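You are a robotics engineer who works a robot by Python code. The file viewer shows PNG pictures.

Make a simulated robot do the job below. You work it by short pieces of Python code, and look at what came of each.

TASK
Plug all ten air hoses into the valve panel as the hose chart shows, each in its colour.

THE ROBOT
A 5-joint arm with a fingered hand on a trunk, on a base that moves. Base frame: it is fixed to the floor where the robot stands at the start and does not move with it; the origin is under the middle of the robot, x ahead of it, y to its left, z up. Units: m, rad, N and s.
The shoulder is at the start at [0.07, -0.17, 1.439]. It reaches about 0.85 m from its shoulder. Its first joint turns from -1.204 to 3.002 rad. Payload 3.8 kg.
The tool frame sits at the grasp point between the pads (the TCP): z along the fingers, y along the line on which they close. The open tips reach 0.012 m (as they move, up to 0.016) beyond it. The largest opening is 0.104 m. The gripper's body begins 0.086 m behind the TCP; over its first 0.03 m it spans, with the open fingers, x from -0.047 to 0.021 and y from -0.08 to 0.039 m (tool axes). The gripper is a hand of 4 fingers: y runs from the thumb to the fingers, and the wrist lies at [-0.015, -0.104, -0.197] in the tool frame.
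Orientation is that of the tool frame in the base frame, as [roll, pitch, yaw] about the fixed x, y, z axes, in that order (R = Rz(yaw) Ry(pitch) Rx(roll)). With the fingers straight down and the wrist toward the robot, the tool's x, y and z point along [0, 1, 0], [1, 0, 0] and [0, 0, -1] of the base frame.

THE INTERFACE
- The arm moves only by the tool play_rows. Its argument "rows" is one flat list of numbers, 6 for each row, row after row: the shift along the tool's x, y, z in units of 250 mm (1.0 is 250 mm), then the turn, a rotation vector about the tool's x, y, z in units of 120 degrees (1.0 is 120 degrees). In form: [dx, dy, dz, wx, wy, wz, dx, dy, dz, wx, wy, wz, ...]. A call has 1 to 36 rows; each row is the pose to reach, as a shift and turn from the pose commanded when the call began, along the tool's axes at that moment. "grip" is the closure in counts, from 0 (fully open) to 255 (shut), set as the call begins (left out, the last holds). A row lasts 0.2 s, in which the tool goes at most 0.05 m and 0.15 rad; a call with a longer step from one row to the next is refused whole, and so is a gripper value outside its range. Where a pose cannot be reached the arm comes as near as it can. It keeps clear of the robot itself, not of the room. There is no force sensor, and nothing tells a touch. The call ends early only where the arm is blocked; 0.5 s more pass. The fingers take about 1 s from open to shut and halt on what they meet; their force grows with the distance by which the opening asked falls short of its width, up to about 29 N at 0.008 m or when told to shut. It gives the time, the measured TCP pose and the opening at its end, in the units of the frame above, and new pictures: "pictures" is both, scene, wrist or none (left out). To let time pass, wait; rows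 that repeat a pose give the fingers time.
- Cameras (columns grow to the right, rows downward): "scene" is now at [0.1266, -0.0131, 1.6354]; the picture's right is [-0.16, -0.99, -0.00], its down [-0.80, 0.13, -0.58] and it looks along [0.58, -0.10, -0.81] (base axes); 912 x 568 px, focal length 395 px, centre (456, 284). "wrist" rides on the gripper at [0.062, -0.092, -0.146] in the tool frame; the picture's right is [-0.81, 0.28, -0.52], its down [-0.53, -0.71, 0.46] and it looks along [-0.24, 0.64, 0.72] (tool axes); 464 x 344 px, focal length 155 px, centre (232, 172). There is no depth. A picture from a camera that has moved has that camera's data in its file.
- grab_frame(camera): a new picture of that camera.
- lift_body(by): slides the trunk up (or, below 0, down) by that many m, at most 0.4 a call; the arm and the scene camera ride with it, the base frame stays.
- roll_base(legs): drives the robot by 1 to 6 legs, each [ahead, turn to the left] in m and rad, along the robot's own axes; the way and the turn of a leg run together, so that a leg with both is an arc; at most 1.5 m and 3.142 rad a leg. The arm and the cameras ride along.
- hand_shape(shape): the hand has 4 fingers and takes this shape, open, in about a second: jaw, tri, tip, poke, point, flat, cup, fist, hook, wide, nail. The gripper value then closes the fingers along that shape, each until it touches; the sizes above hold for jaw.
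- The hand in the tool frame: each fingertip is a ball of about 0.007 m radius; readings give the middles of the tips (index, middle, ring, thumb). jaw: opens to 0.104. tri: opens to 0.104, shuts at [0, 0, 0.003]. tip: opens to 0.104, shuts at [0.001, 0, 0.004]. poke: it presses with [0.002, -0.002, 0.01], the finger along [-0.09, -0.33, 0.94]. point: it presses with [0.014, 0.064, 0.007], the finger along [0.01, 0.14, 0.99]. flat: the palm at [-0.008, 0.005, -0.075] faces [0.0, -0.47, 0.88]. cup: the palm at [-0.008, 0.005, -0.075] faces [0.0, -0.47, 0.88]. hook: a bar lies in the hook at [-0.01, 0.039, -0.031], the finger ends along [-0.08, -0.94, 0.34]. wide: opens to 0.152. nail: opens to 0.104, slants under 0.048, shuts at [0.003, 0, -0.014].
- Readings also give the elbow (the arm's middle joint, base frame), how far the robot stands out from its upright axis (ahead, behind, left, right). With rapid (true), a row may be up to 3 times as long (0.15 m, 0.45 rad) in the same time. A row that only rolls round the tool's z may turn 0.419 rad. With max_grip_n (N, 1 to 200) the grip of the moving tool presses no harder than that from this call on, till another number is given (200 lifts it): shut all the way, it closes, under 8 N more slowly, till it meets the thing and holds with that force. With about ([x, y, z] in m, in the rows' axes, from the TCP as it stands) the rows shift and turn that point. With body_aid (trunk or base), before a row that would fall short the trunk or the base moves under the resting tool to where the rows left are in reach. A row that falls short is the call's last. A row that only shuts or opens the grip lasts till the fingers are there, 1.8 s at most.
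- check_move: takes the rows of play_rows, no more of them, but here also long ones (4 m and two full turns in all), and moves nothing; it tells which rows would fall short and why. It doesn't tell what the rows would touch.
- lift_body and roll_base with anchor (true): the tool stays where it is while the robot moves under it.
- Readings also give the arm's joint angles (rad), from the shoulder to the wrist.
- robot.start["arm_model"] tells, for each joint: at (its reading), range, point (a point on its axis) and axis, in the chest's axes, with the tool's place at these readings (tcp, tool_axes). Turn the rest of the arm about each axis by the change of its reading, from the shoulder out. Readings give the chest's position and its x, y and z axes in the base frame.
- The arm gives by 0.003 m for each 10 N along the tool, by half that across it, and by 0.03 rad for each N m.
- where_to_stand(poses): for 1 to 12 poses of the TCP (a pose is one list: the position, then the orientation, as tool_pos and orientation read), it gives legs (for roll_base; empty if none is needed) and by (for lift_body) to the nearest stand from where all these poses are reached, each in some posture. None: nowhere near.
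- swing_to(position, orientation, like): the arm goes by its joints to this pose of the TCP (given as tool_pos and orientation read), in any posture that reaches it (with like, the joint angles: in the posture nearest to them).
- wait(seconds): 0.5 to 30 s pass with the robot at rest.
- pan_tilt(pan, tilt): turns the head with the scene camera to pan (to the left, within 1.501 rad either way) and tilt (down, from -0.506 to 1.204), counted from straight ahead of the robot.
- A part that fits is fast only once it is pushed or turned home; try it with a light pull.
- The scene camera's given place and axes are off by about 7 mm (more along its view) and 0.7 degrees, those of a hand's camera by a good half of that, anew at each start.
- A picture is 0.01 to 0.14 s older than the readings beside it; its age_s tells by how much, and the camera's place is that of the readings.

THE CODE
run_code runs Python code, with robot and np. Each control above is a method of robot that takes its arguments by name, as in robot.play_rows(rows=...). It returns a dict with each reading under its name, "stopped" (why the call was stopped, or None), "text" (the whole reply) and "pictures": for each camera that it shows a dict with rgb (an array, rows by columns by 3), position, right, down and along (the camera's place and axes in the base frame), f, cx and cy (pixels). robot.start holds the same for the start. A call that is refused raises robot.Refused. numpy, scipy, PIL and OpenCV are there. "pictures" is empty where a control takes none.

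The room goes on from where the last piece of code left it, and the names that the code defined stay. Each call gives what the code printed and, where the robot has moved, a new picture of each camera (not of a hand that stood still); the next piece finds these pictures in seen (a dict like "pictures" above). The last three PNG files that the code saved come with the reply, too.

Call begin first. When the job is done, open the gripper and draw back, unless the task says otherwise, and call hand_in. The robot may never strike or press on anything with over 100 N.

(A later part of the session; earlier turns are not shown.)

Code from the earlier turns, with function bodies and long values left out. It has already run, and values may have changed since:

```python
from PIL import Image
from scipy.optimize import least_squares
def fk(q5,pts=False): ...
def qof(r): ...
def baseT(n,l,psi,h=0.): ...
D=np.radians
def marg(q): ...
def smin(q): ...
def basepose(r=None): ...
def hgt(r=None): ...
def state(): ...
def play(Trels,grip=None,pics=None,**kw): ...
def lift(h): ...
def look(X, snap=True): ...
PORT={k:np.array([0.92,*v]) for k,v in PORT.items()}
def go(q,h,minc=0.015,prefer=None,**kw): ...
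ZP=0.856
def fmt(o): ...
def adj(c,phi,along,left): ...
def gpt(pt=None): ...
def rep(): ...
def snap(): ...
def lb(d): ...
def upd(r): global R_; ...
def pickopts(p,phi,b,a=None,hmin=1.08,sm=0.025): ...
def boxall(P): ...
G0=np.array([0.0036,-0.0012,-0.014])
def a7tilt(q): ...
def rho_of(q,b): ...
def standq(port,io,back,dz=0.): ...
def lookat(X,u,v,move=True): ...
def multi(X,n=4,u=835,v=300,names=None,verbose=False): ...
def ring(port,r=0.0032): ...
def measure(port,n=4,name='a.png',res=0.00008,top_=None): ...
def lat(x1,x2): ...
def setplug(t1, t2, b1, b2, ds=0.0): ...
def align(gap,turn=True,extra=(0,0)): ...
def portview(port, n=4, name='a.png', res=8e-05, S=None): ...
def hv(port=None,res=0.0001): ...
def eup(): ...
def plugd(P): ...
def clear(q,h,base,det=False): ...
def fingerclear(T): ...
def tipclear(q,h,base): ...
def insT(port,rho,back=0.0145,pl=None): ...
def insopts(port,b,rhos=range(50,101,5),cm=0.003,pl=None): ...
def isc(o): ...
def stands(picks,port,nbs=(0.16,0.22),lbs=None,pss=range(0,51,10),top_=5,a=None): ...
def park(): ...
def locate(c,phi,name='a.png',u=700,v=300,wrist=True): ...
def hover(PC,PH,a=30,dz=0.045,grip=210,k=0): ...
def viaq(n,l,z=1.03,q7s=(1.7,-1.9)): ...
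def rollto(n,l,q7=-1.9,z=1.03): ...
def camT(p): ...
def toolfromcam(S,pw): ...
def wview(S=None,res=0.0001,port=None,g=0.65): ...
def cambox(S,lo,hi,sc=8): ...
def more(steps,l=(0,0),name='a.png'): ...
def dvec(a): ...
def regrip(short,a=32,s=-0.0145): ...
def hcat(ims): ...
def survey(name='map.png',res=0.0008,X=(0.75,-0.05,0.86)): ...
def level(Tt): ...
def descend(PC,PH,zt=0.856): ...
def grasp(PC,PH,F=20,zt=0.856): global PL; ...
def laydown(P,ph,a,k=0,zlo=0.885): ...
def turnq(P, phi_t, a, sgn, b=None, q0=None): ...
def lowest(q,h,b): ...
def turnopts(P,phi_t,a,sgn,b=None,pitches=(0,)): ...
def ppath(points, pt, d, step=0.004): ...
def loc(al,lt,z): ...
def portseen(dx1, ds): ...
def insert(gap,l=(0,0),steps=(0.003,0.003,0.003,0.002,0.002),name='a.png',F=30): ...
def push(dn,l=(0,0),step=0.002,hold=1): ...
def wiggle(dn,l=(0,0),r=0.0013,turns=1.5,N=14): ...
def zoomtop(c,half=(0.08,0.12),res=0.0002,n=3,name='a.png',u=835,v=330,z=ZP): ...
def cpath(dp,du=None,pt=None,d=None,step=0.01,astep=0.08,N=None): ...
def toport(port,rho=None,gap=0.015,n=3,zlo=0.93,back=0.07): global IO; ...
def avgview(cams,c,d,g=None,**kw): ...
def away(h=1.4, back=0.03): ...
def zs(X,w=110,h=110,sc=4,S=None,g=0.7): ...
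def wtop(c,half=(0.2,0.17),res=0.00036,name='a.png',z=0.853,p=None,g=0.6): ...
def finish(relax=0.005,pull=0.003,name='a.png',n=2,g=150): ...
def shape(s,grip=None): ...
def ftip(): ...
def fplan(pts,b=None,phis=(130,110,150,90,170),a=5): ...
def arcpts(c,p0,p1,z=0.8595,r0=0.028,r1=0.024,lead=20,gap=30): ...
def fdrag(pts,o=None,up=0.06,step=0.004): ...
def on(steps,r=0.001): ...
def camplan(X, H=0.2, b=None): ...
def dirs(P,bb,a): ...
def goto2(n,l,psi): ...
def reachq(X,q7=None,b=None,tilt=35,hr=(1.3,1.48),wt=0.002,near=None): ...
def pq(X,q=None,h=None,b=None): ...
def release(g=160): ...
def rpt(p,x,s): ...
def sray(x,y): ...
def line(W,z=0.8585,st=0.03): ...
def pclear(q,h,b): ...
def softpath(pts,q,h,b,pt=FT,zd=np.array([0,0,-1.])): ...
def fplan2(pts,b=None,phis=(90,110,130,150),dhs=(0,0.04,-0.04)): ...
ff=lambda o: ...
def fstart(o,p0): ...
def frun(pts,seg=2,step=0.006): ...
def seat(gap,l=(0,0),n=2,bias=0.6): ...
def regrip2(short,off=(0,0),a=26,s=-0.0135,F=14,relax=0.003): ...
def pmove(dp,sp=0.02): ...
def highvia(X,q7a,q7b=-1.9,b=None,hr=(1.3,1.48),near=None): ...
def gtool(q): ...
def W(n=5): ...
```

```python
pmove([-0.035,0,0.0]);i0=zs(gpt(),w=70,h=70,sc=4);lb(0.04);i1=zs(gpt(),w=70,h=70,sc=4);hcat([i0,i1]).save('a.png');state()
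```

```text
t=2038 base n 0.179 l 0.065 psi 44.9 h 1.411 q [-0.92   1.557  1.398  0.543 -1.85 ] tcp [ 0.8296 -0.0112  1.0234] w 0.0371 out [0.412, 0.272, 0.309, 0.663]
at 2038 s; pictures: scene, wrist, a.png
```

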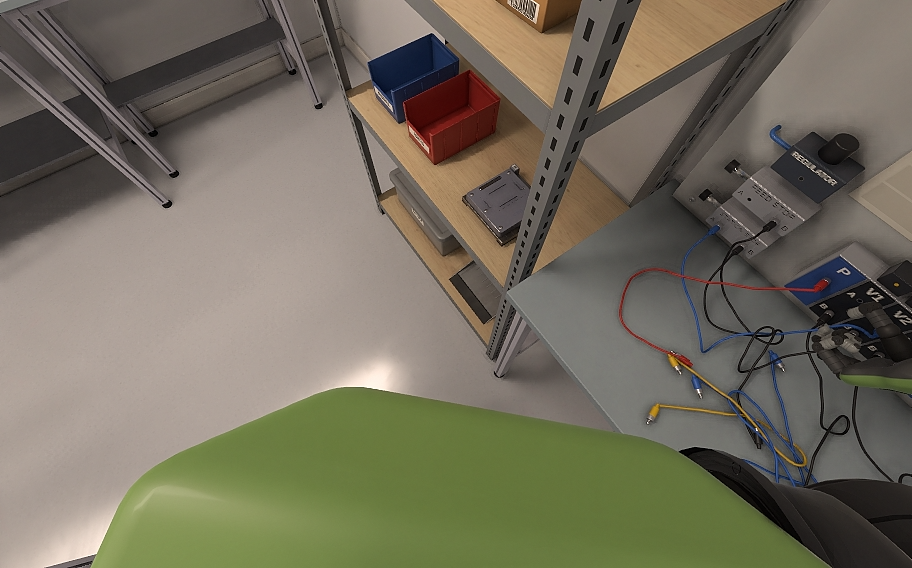

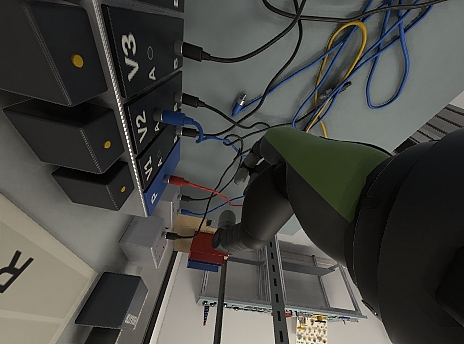

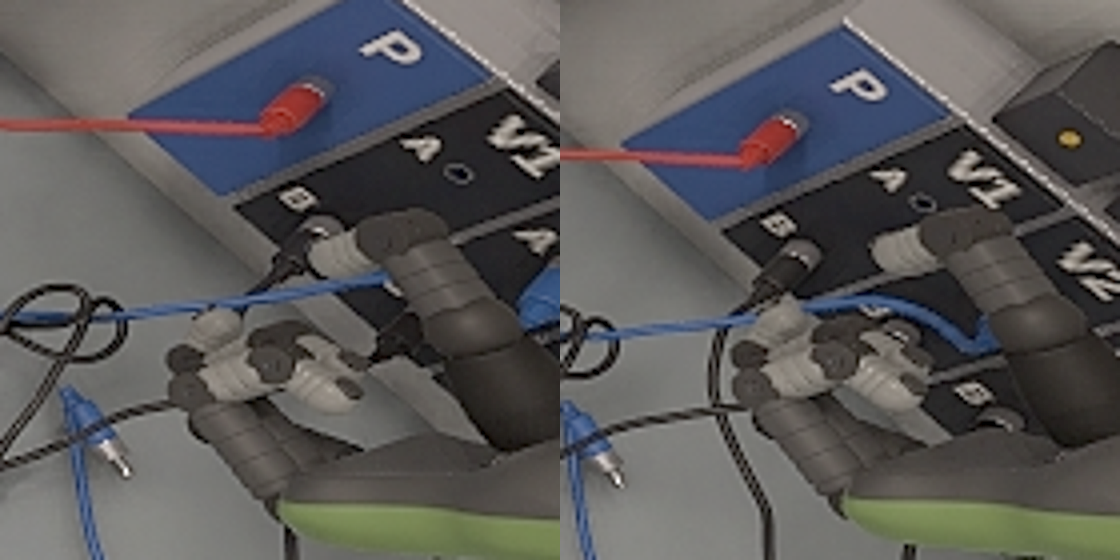

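```python
lift(1.48);play([np.eye(4)],grip=210);rollto(0.70,0.05,q7=1.0,z=1.1);print(park());lift(1.47)
print(goto2(0.2,-0.12,25))
s,q,h=camplan([0.68,-0.25,0.856],H=0.28);print(s,q,h)
print(go(q,h));state()
wtop((0.72,-0.22),half=(0.22,0.33),res=0.0005,name='a.png')
```

```text
via [-1.05  1.8   2.1  -0.4   0.  ] h 1.47 [0.6974 0.0509 1.0606] tilt 29
True
t=2065 base n 0.200 l -0.122 psi 24.0 h 1.469 q [-0.696  1.309  2.1   -0.302  1.407] tcp [ 0.6991 -0.2471  1.0865] w 0.0182 out [0.452, 0.272, 0.309, 0.572]
True
0.8950706822233949 [-0.9352  2.4839  2.1719 -0.4712  0.1516] 1.3318432245694114
True
t=2072 base n 0.199 l -0.123 psi 24.0 h 1.332 q [-0.939  2.489  2.171 -0.473  0.155] tcp [ 0.7729 -0.2069  1.0168] w 0.0182 out [0.498, 0.272, 0.309, 0.452]
at 2072 s; pictures: scene, wrist, a.png
```

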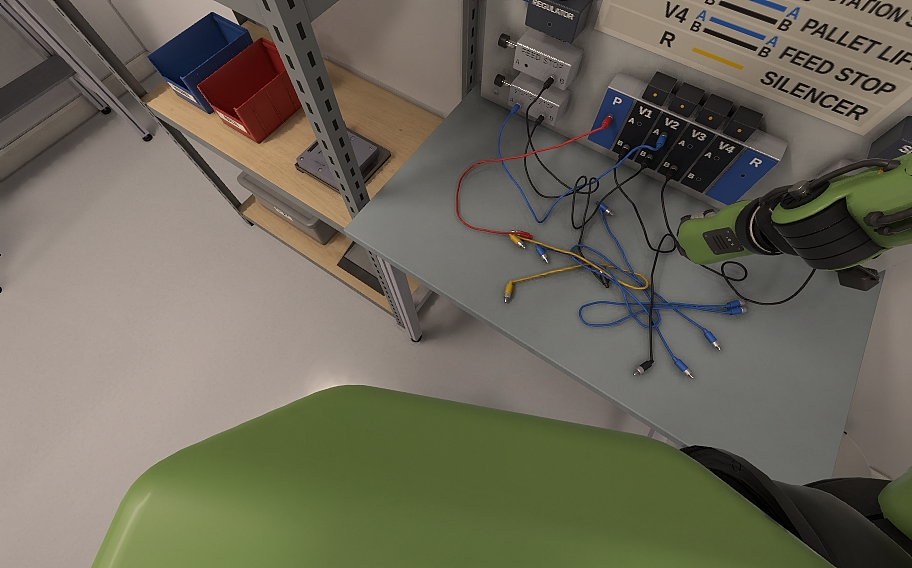

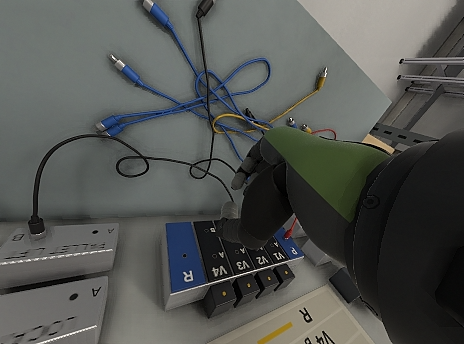

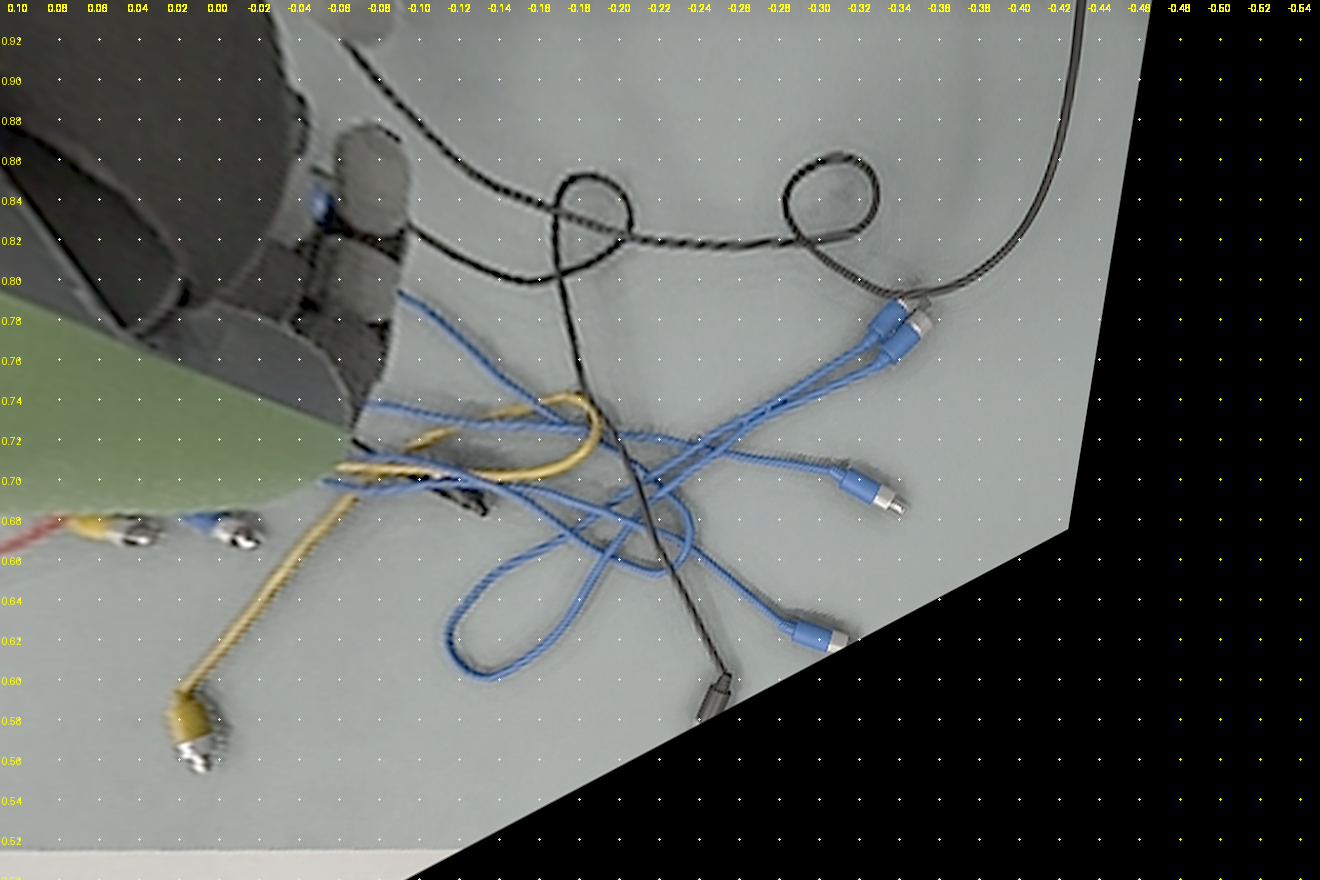

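```python
wtop((0.69,-0.17),half=(0.075,0.11),res=0.00018,name='a.png',g=0.8)
zoomtop((0.70,-0.11),half=(0.1,0.17),res=0.00026,n=4,u=800,v=330,name='b.png')
```

```text
at 2076 s; pictures: scene, wrist, a.png, b.png
```

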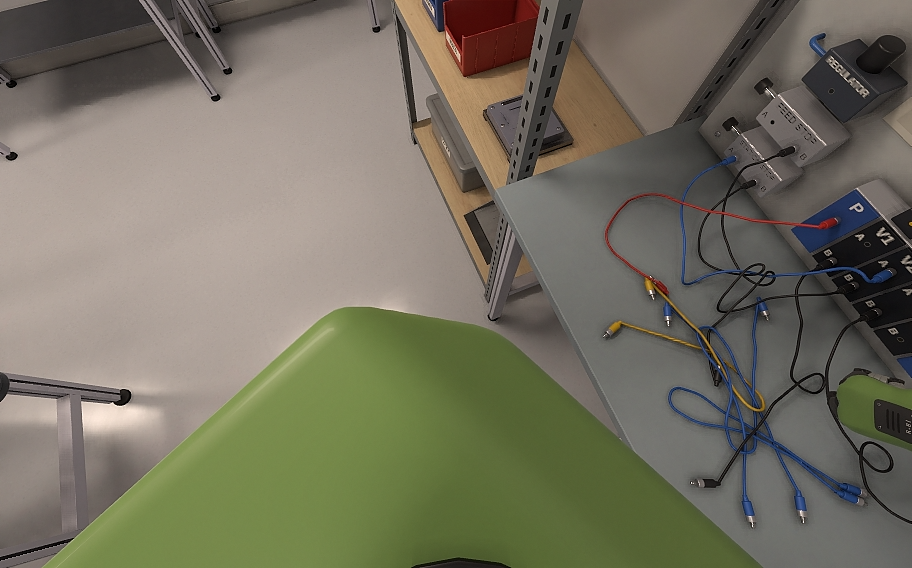

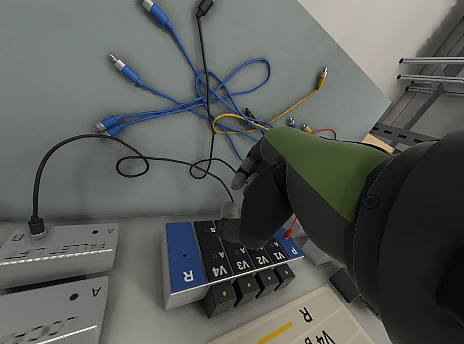

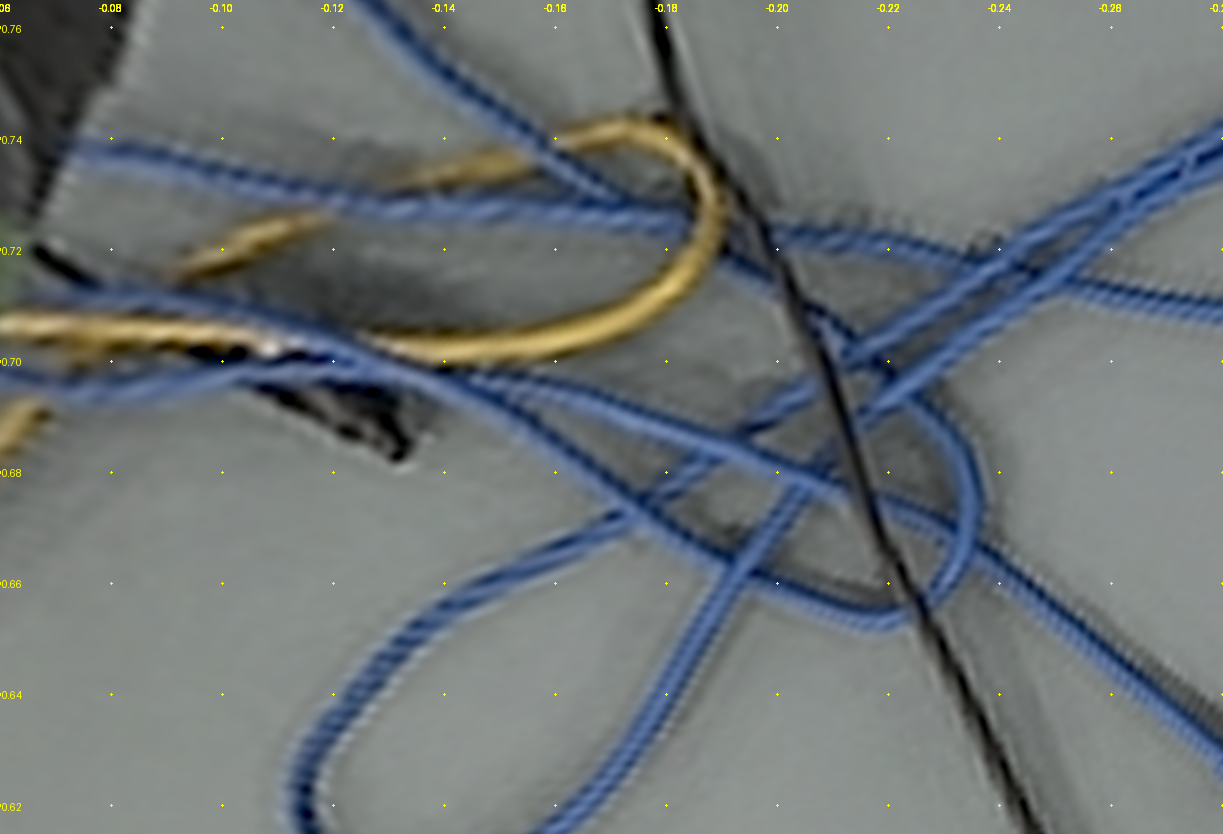

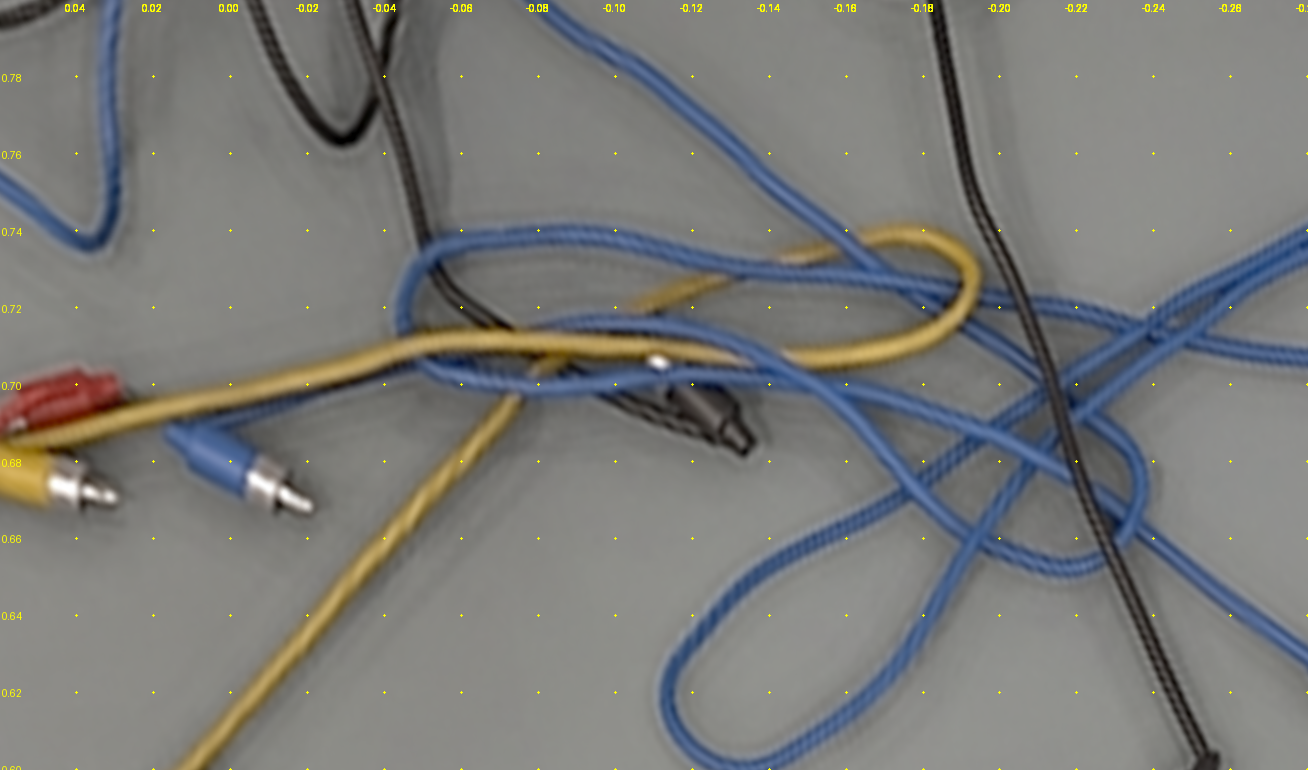

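```python
b=basepose()
print('here',dirs((0.70,-0.32),b,30),dirs((0.62,-0.30),b,30))
res=stands([((0.70,-0.32,ZP),240,30)],None,nbs=(0.16,0.22),lbs=np.arange(-0.7,-0.2,0.05),pss=(30,40,50,60),top_=4)
for bb in [(0.22,-0.2,D(30)),(0.22,-0.25,D(35)),(0.22,-0.12,D(30)),(0.22,-0.3,D(35))]:
    I=insopts('PA',bb,range(65,101,5))
    print(np.round(bb,2),[(o['rho'],round(o['vis'],1),round(o['m'],2),round(float(o['s']),3),round(o['fc'],3),round(float(o['h']),2)) for o in I]);print('   ',dirs((0.62,-0.40),bb,30),dirs((0.62,-0.30),bb,30),dirs((0.70,-0.32),bb,30))
```

```text
here [-100, 20, 30, 40, 70, 80, 90, 100, 110, 120, 130, 140, 150, 160, 170, 180, 190] [80, 90, 100, 110, 120, 130, 140, 150, 160]
[ 0.22 -0.2   0.52] [(65, 0.6, 0.19, 0.102, -0.002, 1.25), (70, 5.1, 0.26, 0.101, 0.002, 1.23), (75, 9.8, 0.32, 0.1, 0.007, 1.21), (80, 10.8, 0.38, 0.099, 0.012, 1.2), (85, 11.2, 0.44, 0.098, 0.017, 1.18), (90, 11.6, 0.5, 0.098, 0.017, 1.16), (95, 12.0, 0.55, 0.097, 0.017, 1.15), (100, 12.4, 0.61, 0.096, 0.016, 1.13)]
    [90, 100, 110, 120, 130] [90, 100, 110, 120, 130, 140, 150, 160, 170, 180] [80, 90, 100, 110, 120, 130, 140, 150, 160, 170, 180, 190]
[ 0.22 -0.25  0.61] [(65, -2.1, 0.18, 0.105, -0.002, 1.26), (70, 2.5, 0.24, 0.105, 0.002, 1.25), (75, 7.5, 0.31, 0.104, 0.007, 1.23), (80, 10.2, 0.36, 0.104, 0.012, 1.22), (85, 10.4, 0.42, 0.104, 0.017, 1.21), (90, 10.7, 0.47, 0.104, 0.017, 1.2), (95, 11.0, 0.53, 0.105, 0.017, 1.18)]
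    [100, 110, 120, 130] [100, 110, 120, 130, 140, 150, 160, 170, 180, 190, 200] [90, 100, 110, 120, 130, 140, 150, 160, 170, 180, 190, 200]
[ 0.22 -0.12  0.52] [(65, 7.3, 0.16, 0.098, -0.002, 1.27), (70, 8.5, 0.22, 0.097, 0.002, 1.25), (75, 8.8, 0.28, 0.096, 0.007, 1.23), (80, 9.1, 0.34, 0.095, 0.012, 1.22), (85, 9.4, 0.39, 0.095, 0.017, 1.2), (90, 9.8, 0.45, 0.094, 0.017, 1.18), (95, 10.2, 0.51, 0.094, 0.017, 1.16), (100, 10.6, 0.57, 0.093, 0.016, 1.15)]
    [90, 100, 110, 120] [90, 100, 110, 120, 130] [20, 30, 80, 90, 100, 110, 120, 130, 140, 150, 160]
[ 0.22 -0.3   0.61] [(65, -7.2, 0.2, 0.106, -0.002, 1.24), (70, -3.3, 0.28, 0.105, 0.002, 1.22), (75, 1.9, 0.34, 0.104, 0.007, 1.2), (80, 7.3, 0.41, 0.104, 0.012, 1.19), (85, 12.1, 0.47, 0.103, 0.017, 1.17), (90, 12.4, 0.52, 0.102, 0.017, 1.16), (95, 12.7, 0.58, 0.102, 0.017, 1.15)]
    [90, 100, 110, 120, 130, 140, 150] [120, 130, 140, 150, 160, 170, 180, 190, 200, 210] [70, 90, 100, 110, 120, 130, 140, 150, 160, 170, 180, 190]
at 2076 s; pictures: none, as the robot has not moved
```

```python
for ph in (-120,-110,-100,-90,20,60,70,80):
    for a in (10,20,30):
        o=pickopts(np.array([0.70,-0.32,ZP]),D(ph),b,D(a))
        if o: print(ph,a,fmt(o[0]))
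print(park())
locate((0.698,-0.32),242,u=700,v=300,name='a.png');locate((0.622,-0.297),255,u=700,v=300,name='b.png')
```

```text
-100 30 q=[ 0.78  0.3   0.16 -1.75 -2.67] h=1.396 c=0.042 m=0.121 s=0.029
20 30 q=[-0.24  0.82  2.43 -1.89  2.15] h=1.157 c=0.042 m=0.082 s=0.046
60 10 q=[-0.37  0.62  1.9  -1.09  1.36] h=1.354 c=0.048 m=0.618 s=0.039
60 20 q=[-1.    1.81  2.25 -1.02  2.77] h=1.225 c=0.046 m=0.152 s=0.03
70 20 q=[-0.88  1.56  2.18 -0.83  2.36] h=1.238 c=0.046 m=0.276 s=0.035
70 30 q=[-0.71  1.12  2.01 -0.59  2.01] h=1.28 c=0.042 m=0.443 s=0.031
80 10 q=[-0.99  1.8   2.17 -0.83  2.39] h=1.242 c=0.048 m=0.16 s=0.043
80 20 q=[-0.84  1.47  2.09 -0.63  2.14] h=1.254 c=0.046 m=0.307 s=0.047
80 30 q=[-0.76  1.24  1.95 -0.39  2.01] h=1.277 c=0.042 m=0.39 s=0.055
True
at 2085 s; pictures: scene, wrist, a.png, b.png
```

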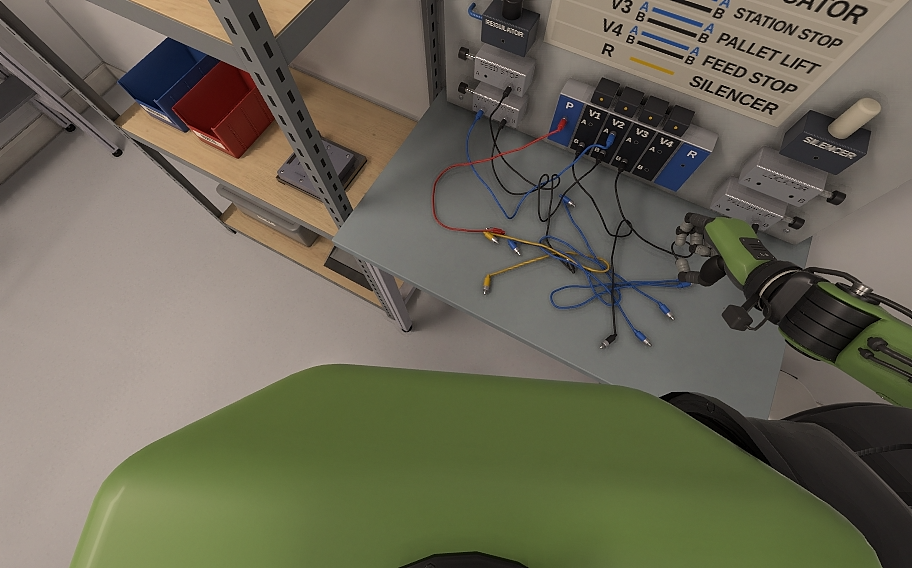

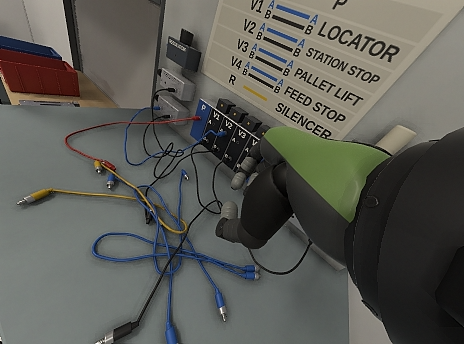

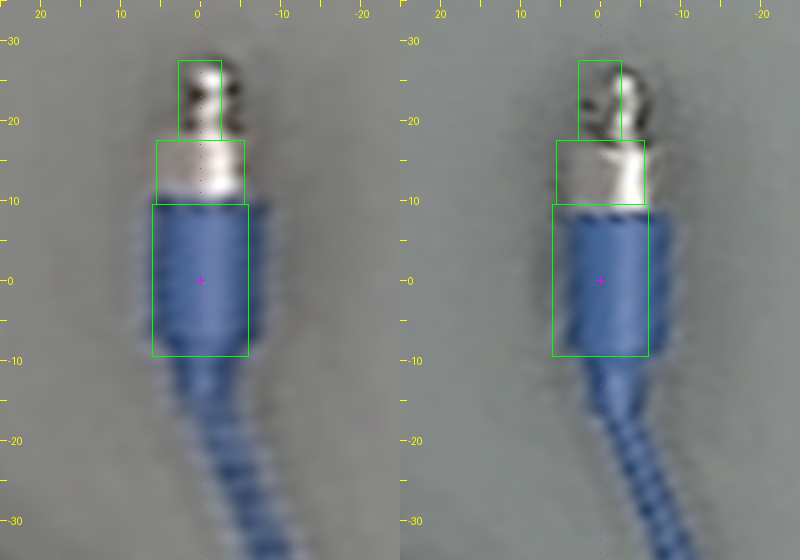

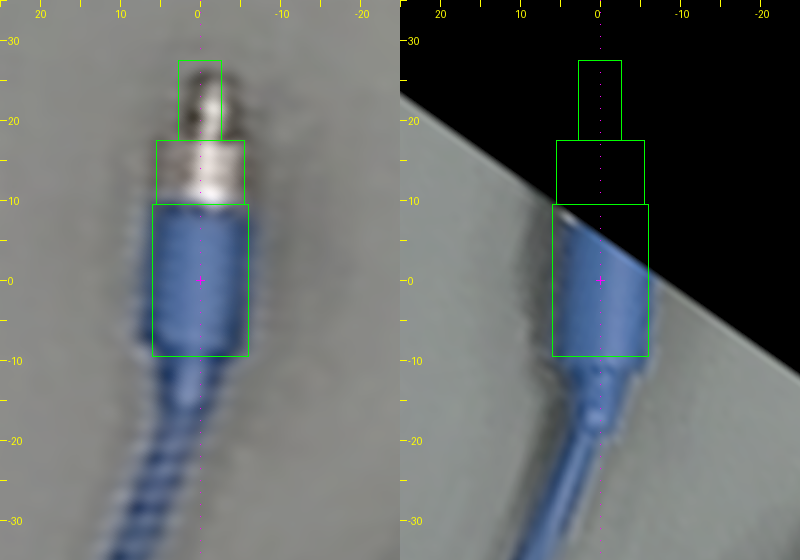

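```python
PC=adj((0.698,-0.32),242,-1.0,-1.2);PH=61
hover(PC,PH,10);rep();print(clear(qof(R_),hgt(),basepose(),True))
locate(PC,241,u=700,v=300,name='b.png')
print(grasp(PC,PH,22,0.8555))
```

```text
q=[-0.38  0.62  1.9  -1.08  1.35] h=1.358 c=0.05 m=0.617 s=0.038
G [ 0.6978 -0.3191  0.9013] phi 61.0 pitch 0.1 ytilt -0.1 h 1.403 w 0.0182 tips [ 0.0028  0.0173 -0.0141  0.0021 -0.0173 -0.0144] tipz [0.9012 0.9015]
(0.0926, 'table', 7)
G [ 0.6977 -0.3177  0.8577] phi 61.0 pitch 0.1 ytilt 0.1 h 1.355 w 0.0187 tips [ 0.0033  0.0159 -0.0131  0.0022 -0.0158 -0.0163] tipz [0.8568 0.8597]
G [ 0.6977 -0.3172  0.8582] phi 61.0 pitch 0.1 ytilt 0.1 h 1.355 w 0.0100 tips [ 0.0034  0.0114 -0.0126  0.0011 -0.0127 -0.0145] tipz [0.8568 0.8582]
G [ 0.6977 -0.3196  0.8879] phi 60.9 pitch -0.0 ytilt 0.0 h 1.387 w 0.0065 tips [ 0.0029  0.0096 -0.0137  0.0022 -0.0113 -0.0158] tipz [0.8875 0.8894]
True
at 2097 s; pictures: scene, wrist, b.png, a.png
```

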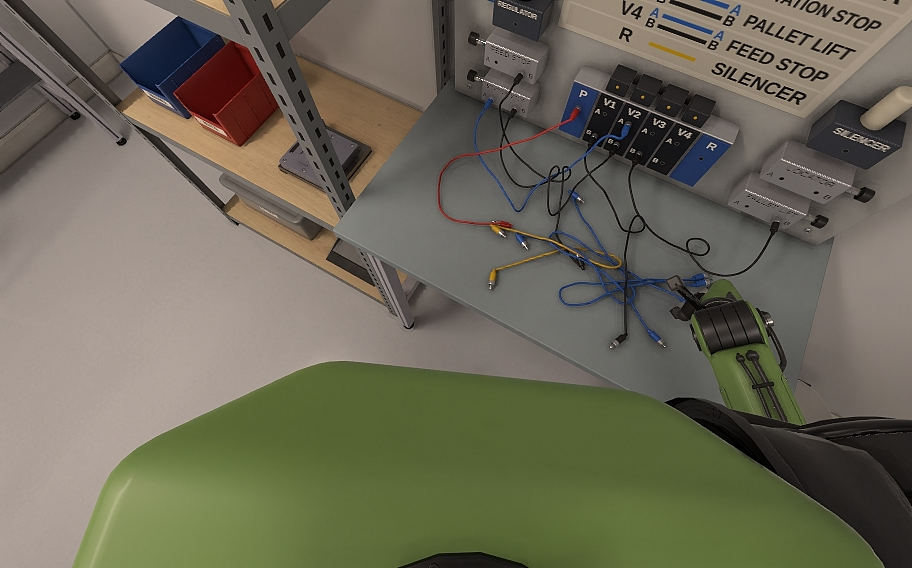

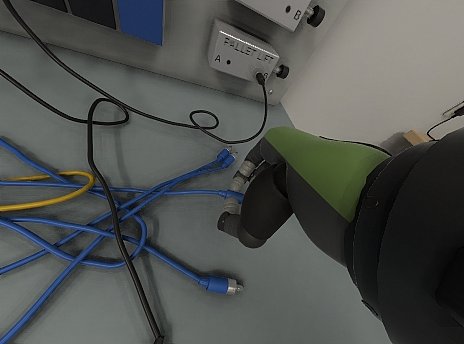

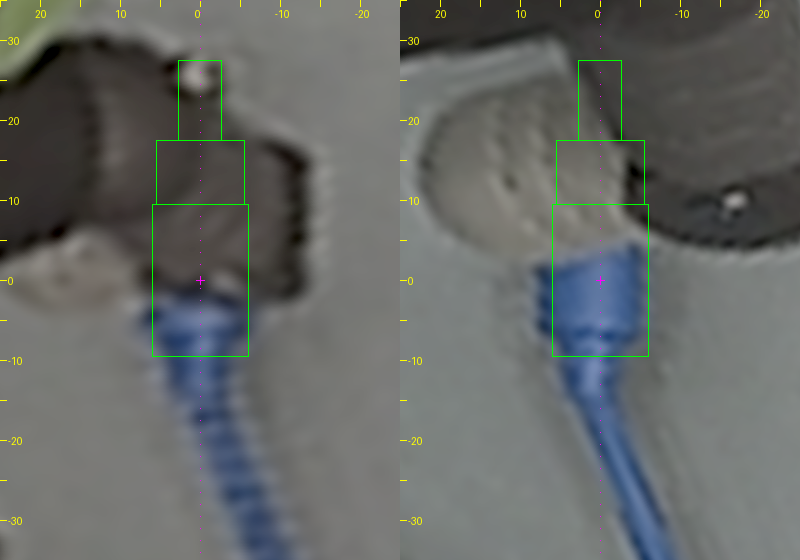

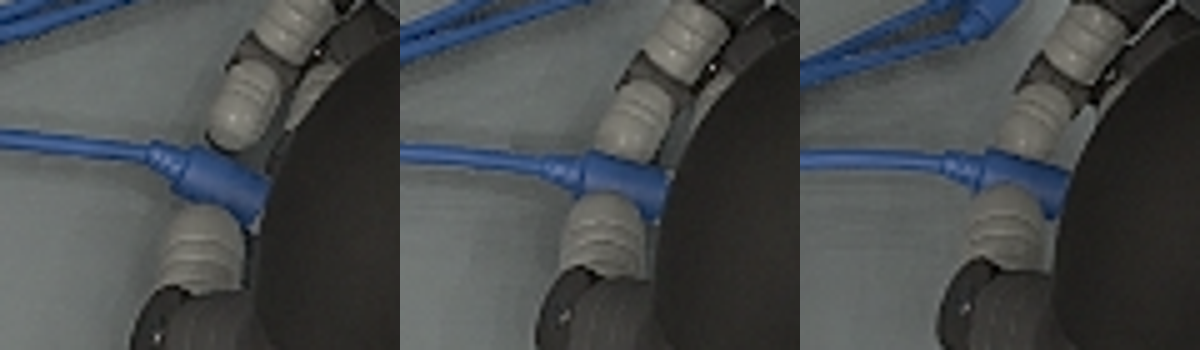

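```python
def rq(X,g=(0,0,1.),q0=None,h0=None,b=None,wg=1.0,hfix=False):
    # local posture for grip point X; g = wished gravity direction in the tool frame
    q0=qof(R_) if q0 is None else q0;h0=hgt() if h0 is None else h0;b=b or basepose();g=np.array(g)/np.linalg.norm(g)
    def f(x):
        q=x[:5];h=h0 if hfix else x[5];T=baseT(*b,h)@fk(q)
        return np.r_[((T@np.r_[G0,1])[:3]-X)*40,wg*(T[:3,:3].T@[0,0,-1.]-g),0.25*(q-q0),0.5*(x[5]-h0),15*max(0,0.14-marg(q)),15*max(0,0.055-smin(q)),40*max(0,0.04-min(clear(q,h,b),tipclear(q,h,b)))]
    s=least_squares(f,np.r_[q0,min(h0,1.479)],bounds=([-4]*5+[1.08],[4]*5+[1.48]));q=s.x[:5];h=h0 if hfix else s.x[5];T=baseT(*b,h)@fk(q)
    print('rq',np.round(q,2),'h %.2f'%h,np.round((T@np.r_[G0,1])[:3],3),'g',np.round(T[:3,:3].T@[0,0,-1.],2),'s %.3f m %.2f'%(smin(q),marg(q)))
    return q,h
q,h=qof(R_),1.48
for X in [(0.70,-0.28,1.05),(0.70,-0.25,1.15),(0.70,-0.23,1.26),(0.70,-0.22,1.36),(0.70,-0.22,1.45),(0.70,-0.22,1.53)]:
    q,h=rq(np.array(X),(0.4,0,0.9),q,h)
```

```text
rq [-0.31  0.67  2.25 -1.32  0.47] h 1.44 [ 0.7  -0.28  1.05] g [ 0.34 -0.09  0.94] s 0.053 m 0.27
rq [-0.13  0.57  2.38 -1.61  0.25] h 1.48 [ 0.702 -0.251  1.149] g [ 0.39 -0.06  0.92] s 0.040 m 0.14
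rq [ 0.19  0.51  2.43 -1.93  0.18] h 1.48 [ 0.73  -0.23   1.241] g [ 0.37 -0.13  0.92] s 0.022 m 0.08
rq [ 0.5   0.35  2.51 -2.01 -0.76] h 1.48 [ 0.749 -0.193  1.347] g [ 0.78 -0.01  0.62] s 0.009 m 0.00
rq [ 0.68  0.45  2.49 -1.99 -0.76] h 1.48 [ 0.774 -0.215  1.436] g [ 0.86 -0.15  0.49] s 0.006 m 0.02
rq [ 0.91  0.46  2.5  -1.99 -0.75] h 1.48 [ 0.772 -0.218  1.53 ] g [ 0.85 -0.35  0.39] s 0.000 m 0.02
at 2097 s; pictures: none, as the robot has not moved
```

```python
q,h=np.array([-1.0,1.7,1.8,0.4,1.5]),1.45;WP=[]
for X in [(0.70,-0.26,1.03),(0.70,-0.25,1.15),(0.70,-0.23,1.26),(0.70,-0.22,1.36),(0.70,-0.22,1.45),(0.70,-0.22,1.53)]:
    q,h=rq(np.array(X),(0.4,0,0.9),q,h);WP.append((q,h))
q0=qof(R_);print([np.round((baseT(*basepose(),1.48)@fk(q0+(WP[0][0]-q0)*t)@np.r_[G0,1])[:3],2).tolist() for t in np.linspace(0,1,6)])
```

```text
rq [-0.85  1.84  2.01  0.05  0.76] h 1.39 [ 0.7  -0.26  1.03] g [ 0.33 -0.01  0.94] s 0.108 m 0.30
rq [-0.84  1.95  1.87  0.47  0.5 ] h 1.48 [ 0.7  -0.25  1.15] g [ 0.38 -0.05  0.92] s 0.108 m 0.31
rq [-0.73  2.21  1.69  1.11  0.33] h 1.48 [ 0.7  -0.23  1.26] g [ 0.41 -0.14  0.9 ] s 0.060 m 0.36
rq [-0.41  2.39  1.61  1.5   0.41] h 1.41 [ 0.7  -0.22  1.36] g [ 0.42 -0.06  0.9 ] s 0.055 m 0.17
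rq [-0.32  2.43  1.6   1.53  0.47] h 1.46 [ 0.7  -0.22  1.45] g [ 0.42 -0.01  0.91] s 0.077 m 0.14
rq [-0.12  2.43  1.61  1.45  0.78] h 1.48 [ 0.7  -0.22  1.53] g [0.42 0.06 0.91] s 0.105 m 0.14
[[0.7, -0.32, 0.98], [0.73, -0.35, 1.02], [0.75, -0.36, 1.06], [0.75, -0.33, 1.1], [0.74, -0.3, 1.11], [0.7, -0.26, 1.12]]
at 2097 s; pictures: none, as the robot has not moved
```

```python
lift(1.43);look((0.70,-0.2,0.95));ims=[]
for q,h in WP[:3]:
    ok=go(q,max(h,1.43),sp=0.025,sr=0.08);print(ok,R_['width'],gpt());assert ok
    ims.append(zs((0.70,-0.2,0.9),w=100,h=110,sc=3))
hcat(ims).save('a.png')
```

```text
True 0.0065 [ 0.6995 -0.2593  1.0704]
True 0.0059 [ 0.6978 -0.2485  1.1499]
True 0.0058 [ 0.6972 -0.2269  1.259 ]
at 2113 s; pictures: scene, wrist, a.png
```

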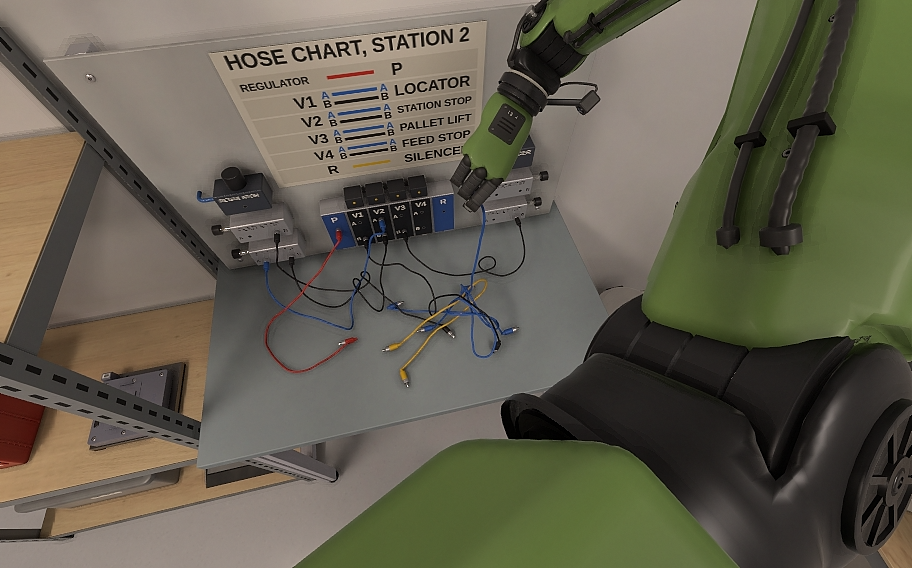

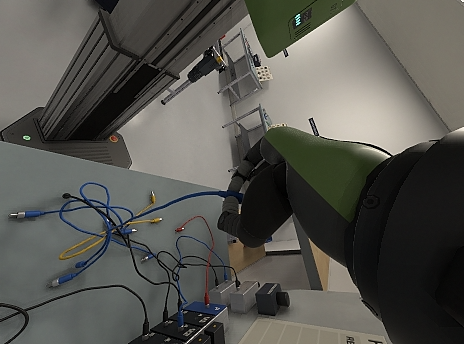

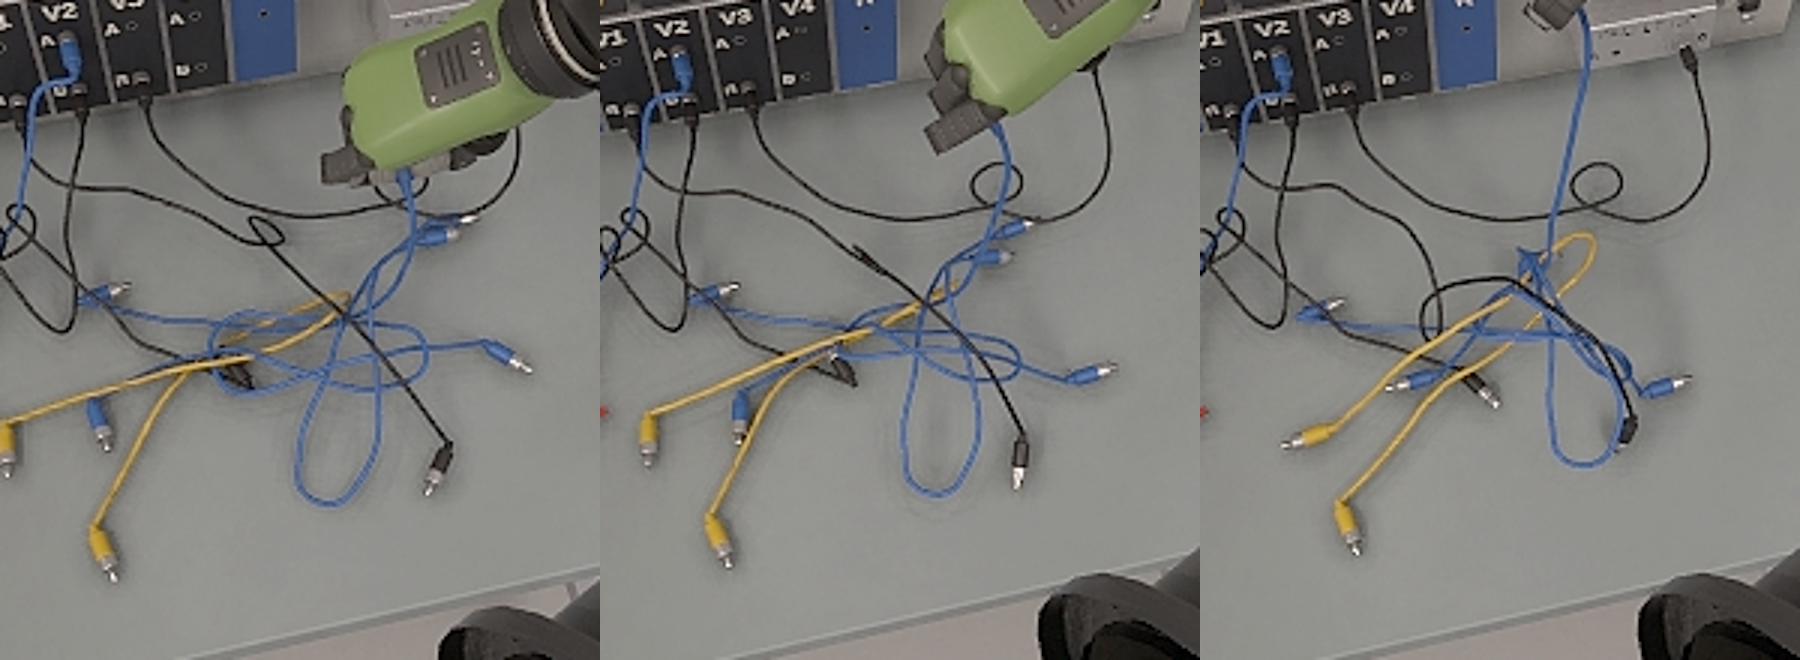

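```python
ims=[]
for q,h in WP[3:5]:
    ok=go(q,h,sp=0.025,sr=0.08);print(ok,R_['width'],gpt());assert ok
    ims.append(zs((0.70,-0.2,0.97),w=110,h=120,sc=4))
hcat(ims).save('a.png')
```

```text
True 0.0058 [ 0.6988 -0.2203  1.3559]
True 0.0058 [ 0.6997 -0.2209  1.451 ]
at 2121 s; pictures: scene, wrist, a.png
```

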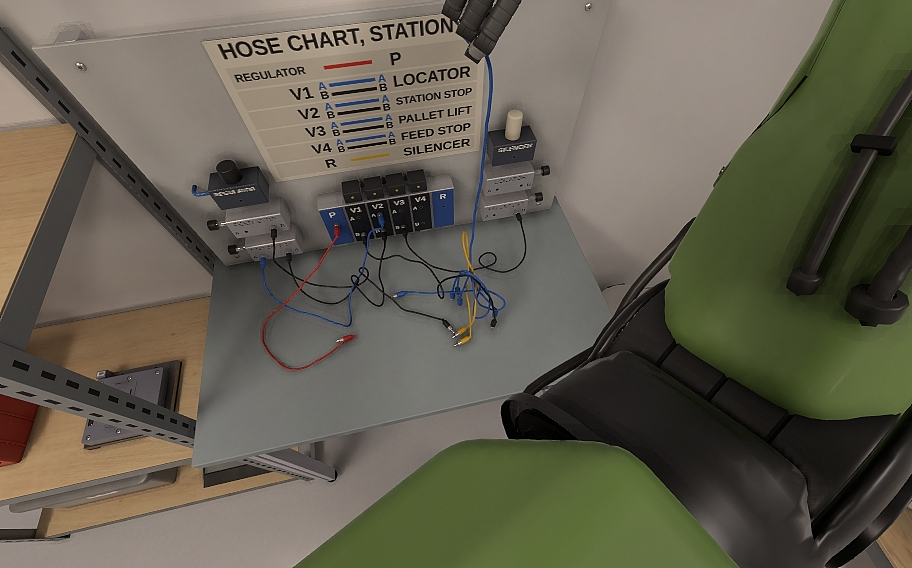

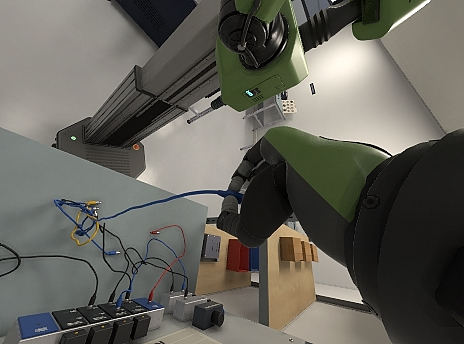

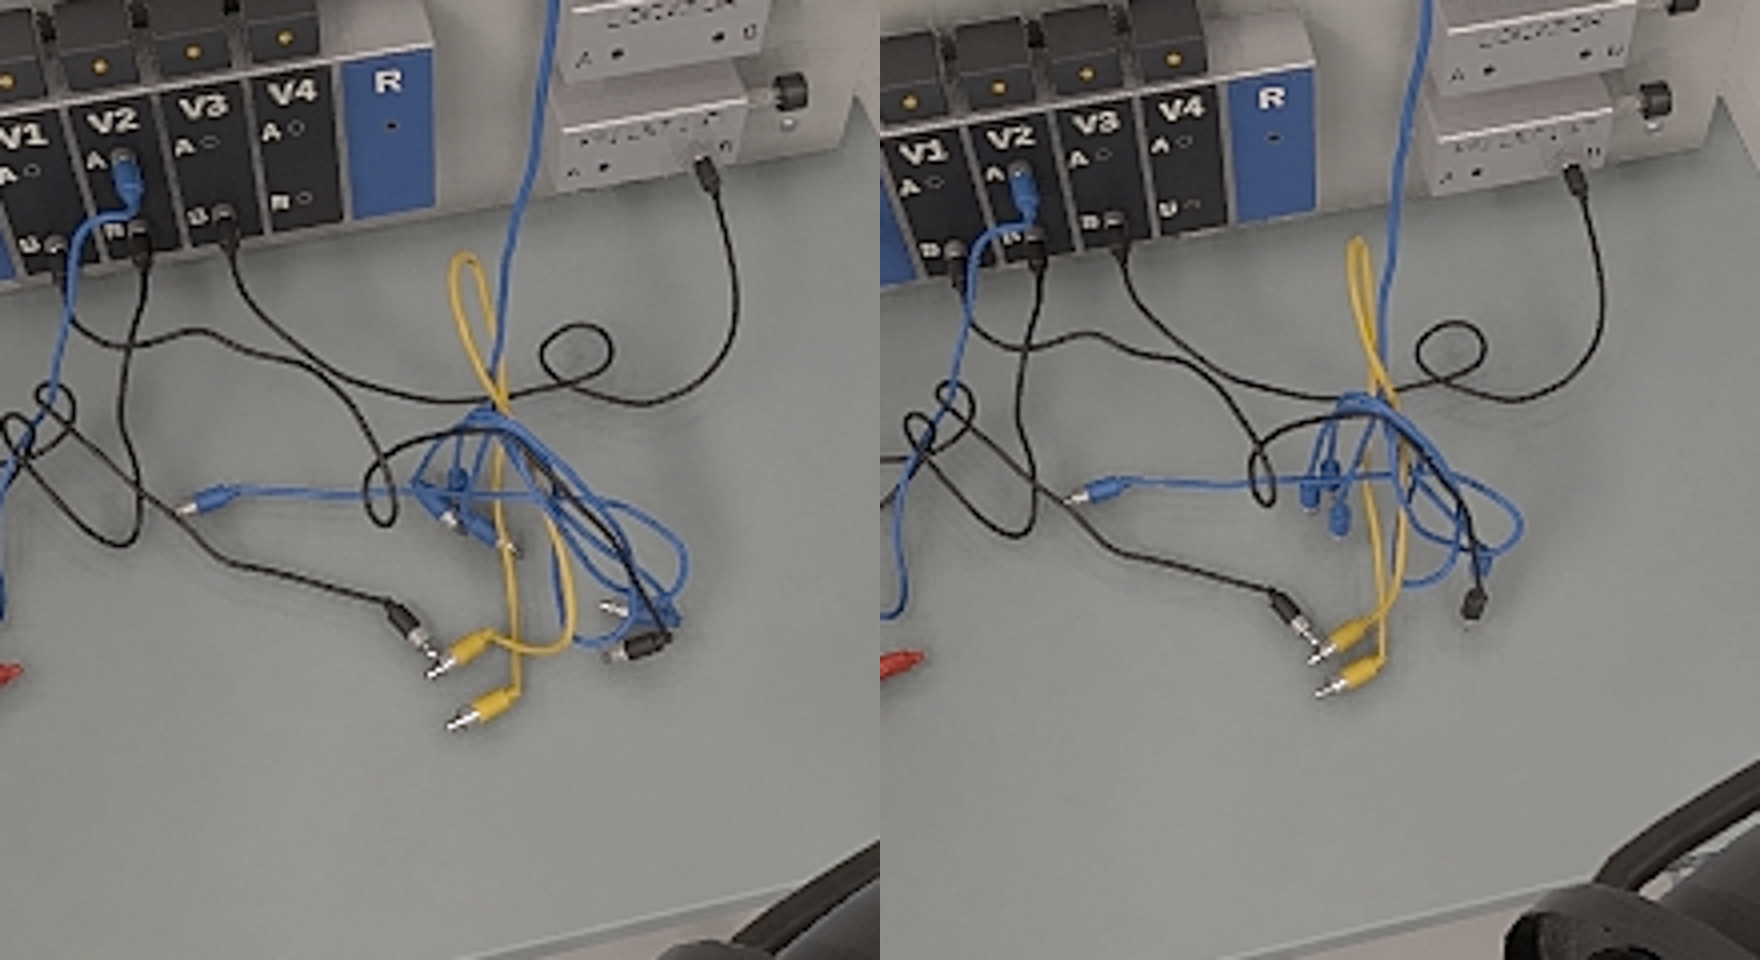

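```python
ims=[]
q,h=WP[5];ok=go(q,h,sp=0.02,sr=0.06);print(ok,R_['width'],gpt());upd(robot.wait(seconds=1))
ims.append(zs((0.70,-0.2,0.97),w=110,h=120,sc=4))
S=snap();p=S['wrist'];ims.append(np.array(Image.fromarray(p['rgb'][140:300,0:200]).resize((1000,800),Image.BICUBIC)))
hcat(ims).save('a.png')
```

```text
True 0.0058 [ 0.6988 -0.2174  1.5271]
at 2127 s; pictures: scene, wrist, a.png
```

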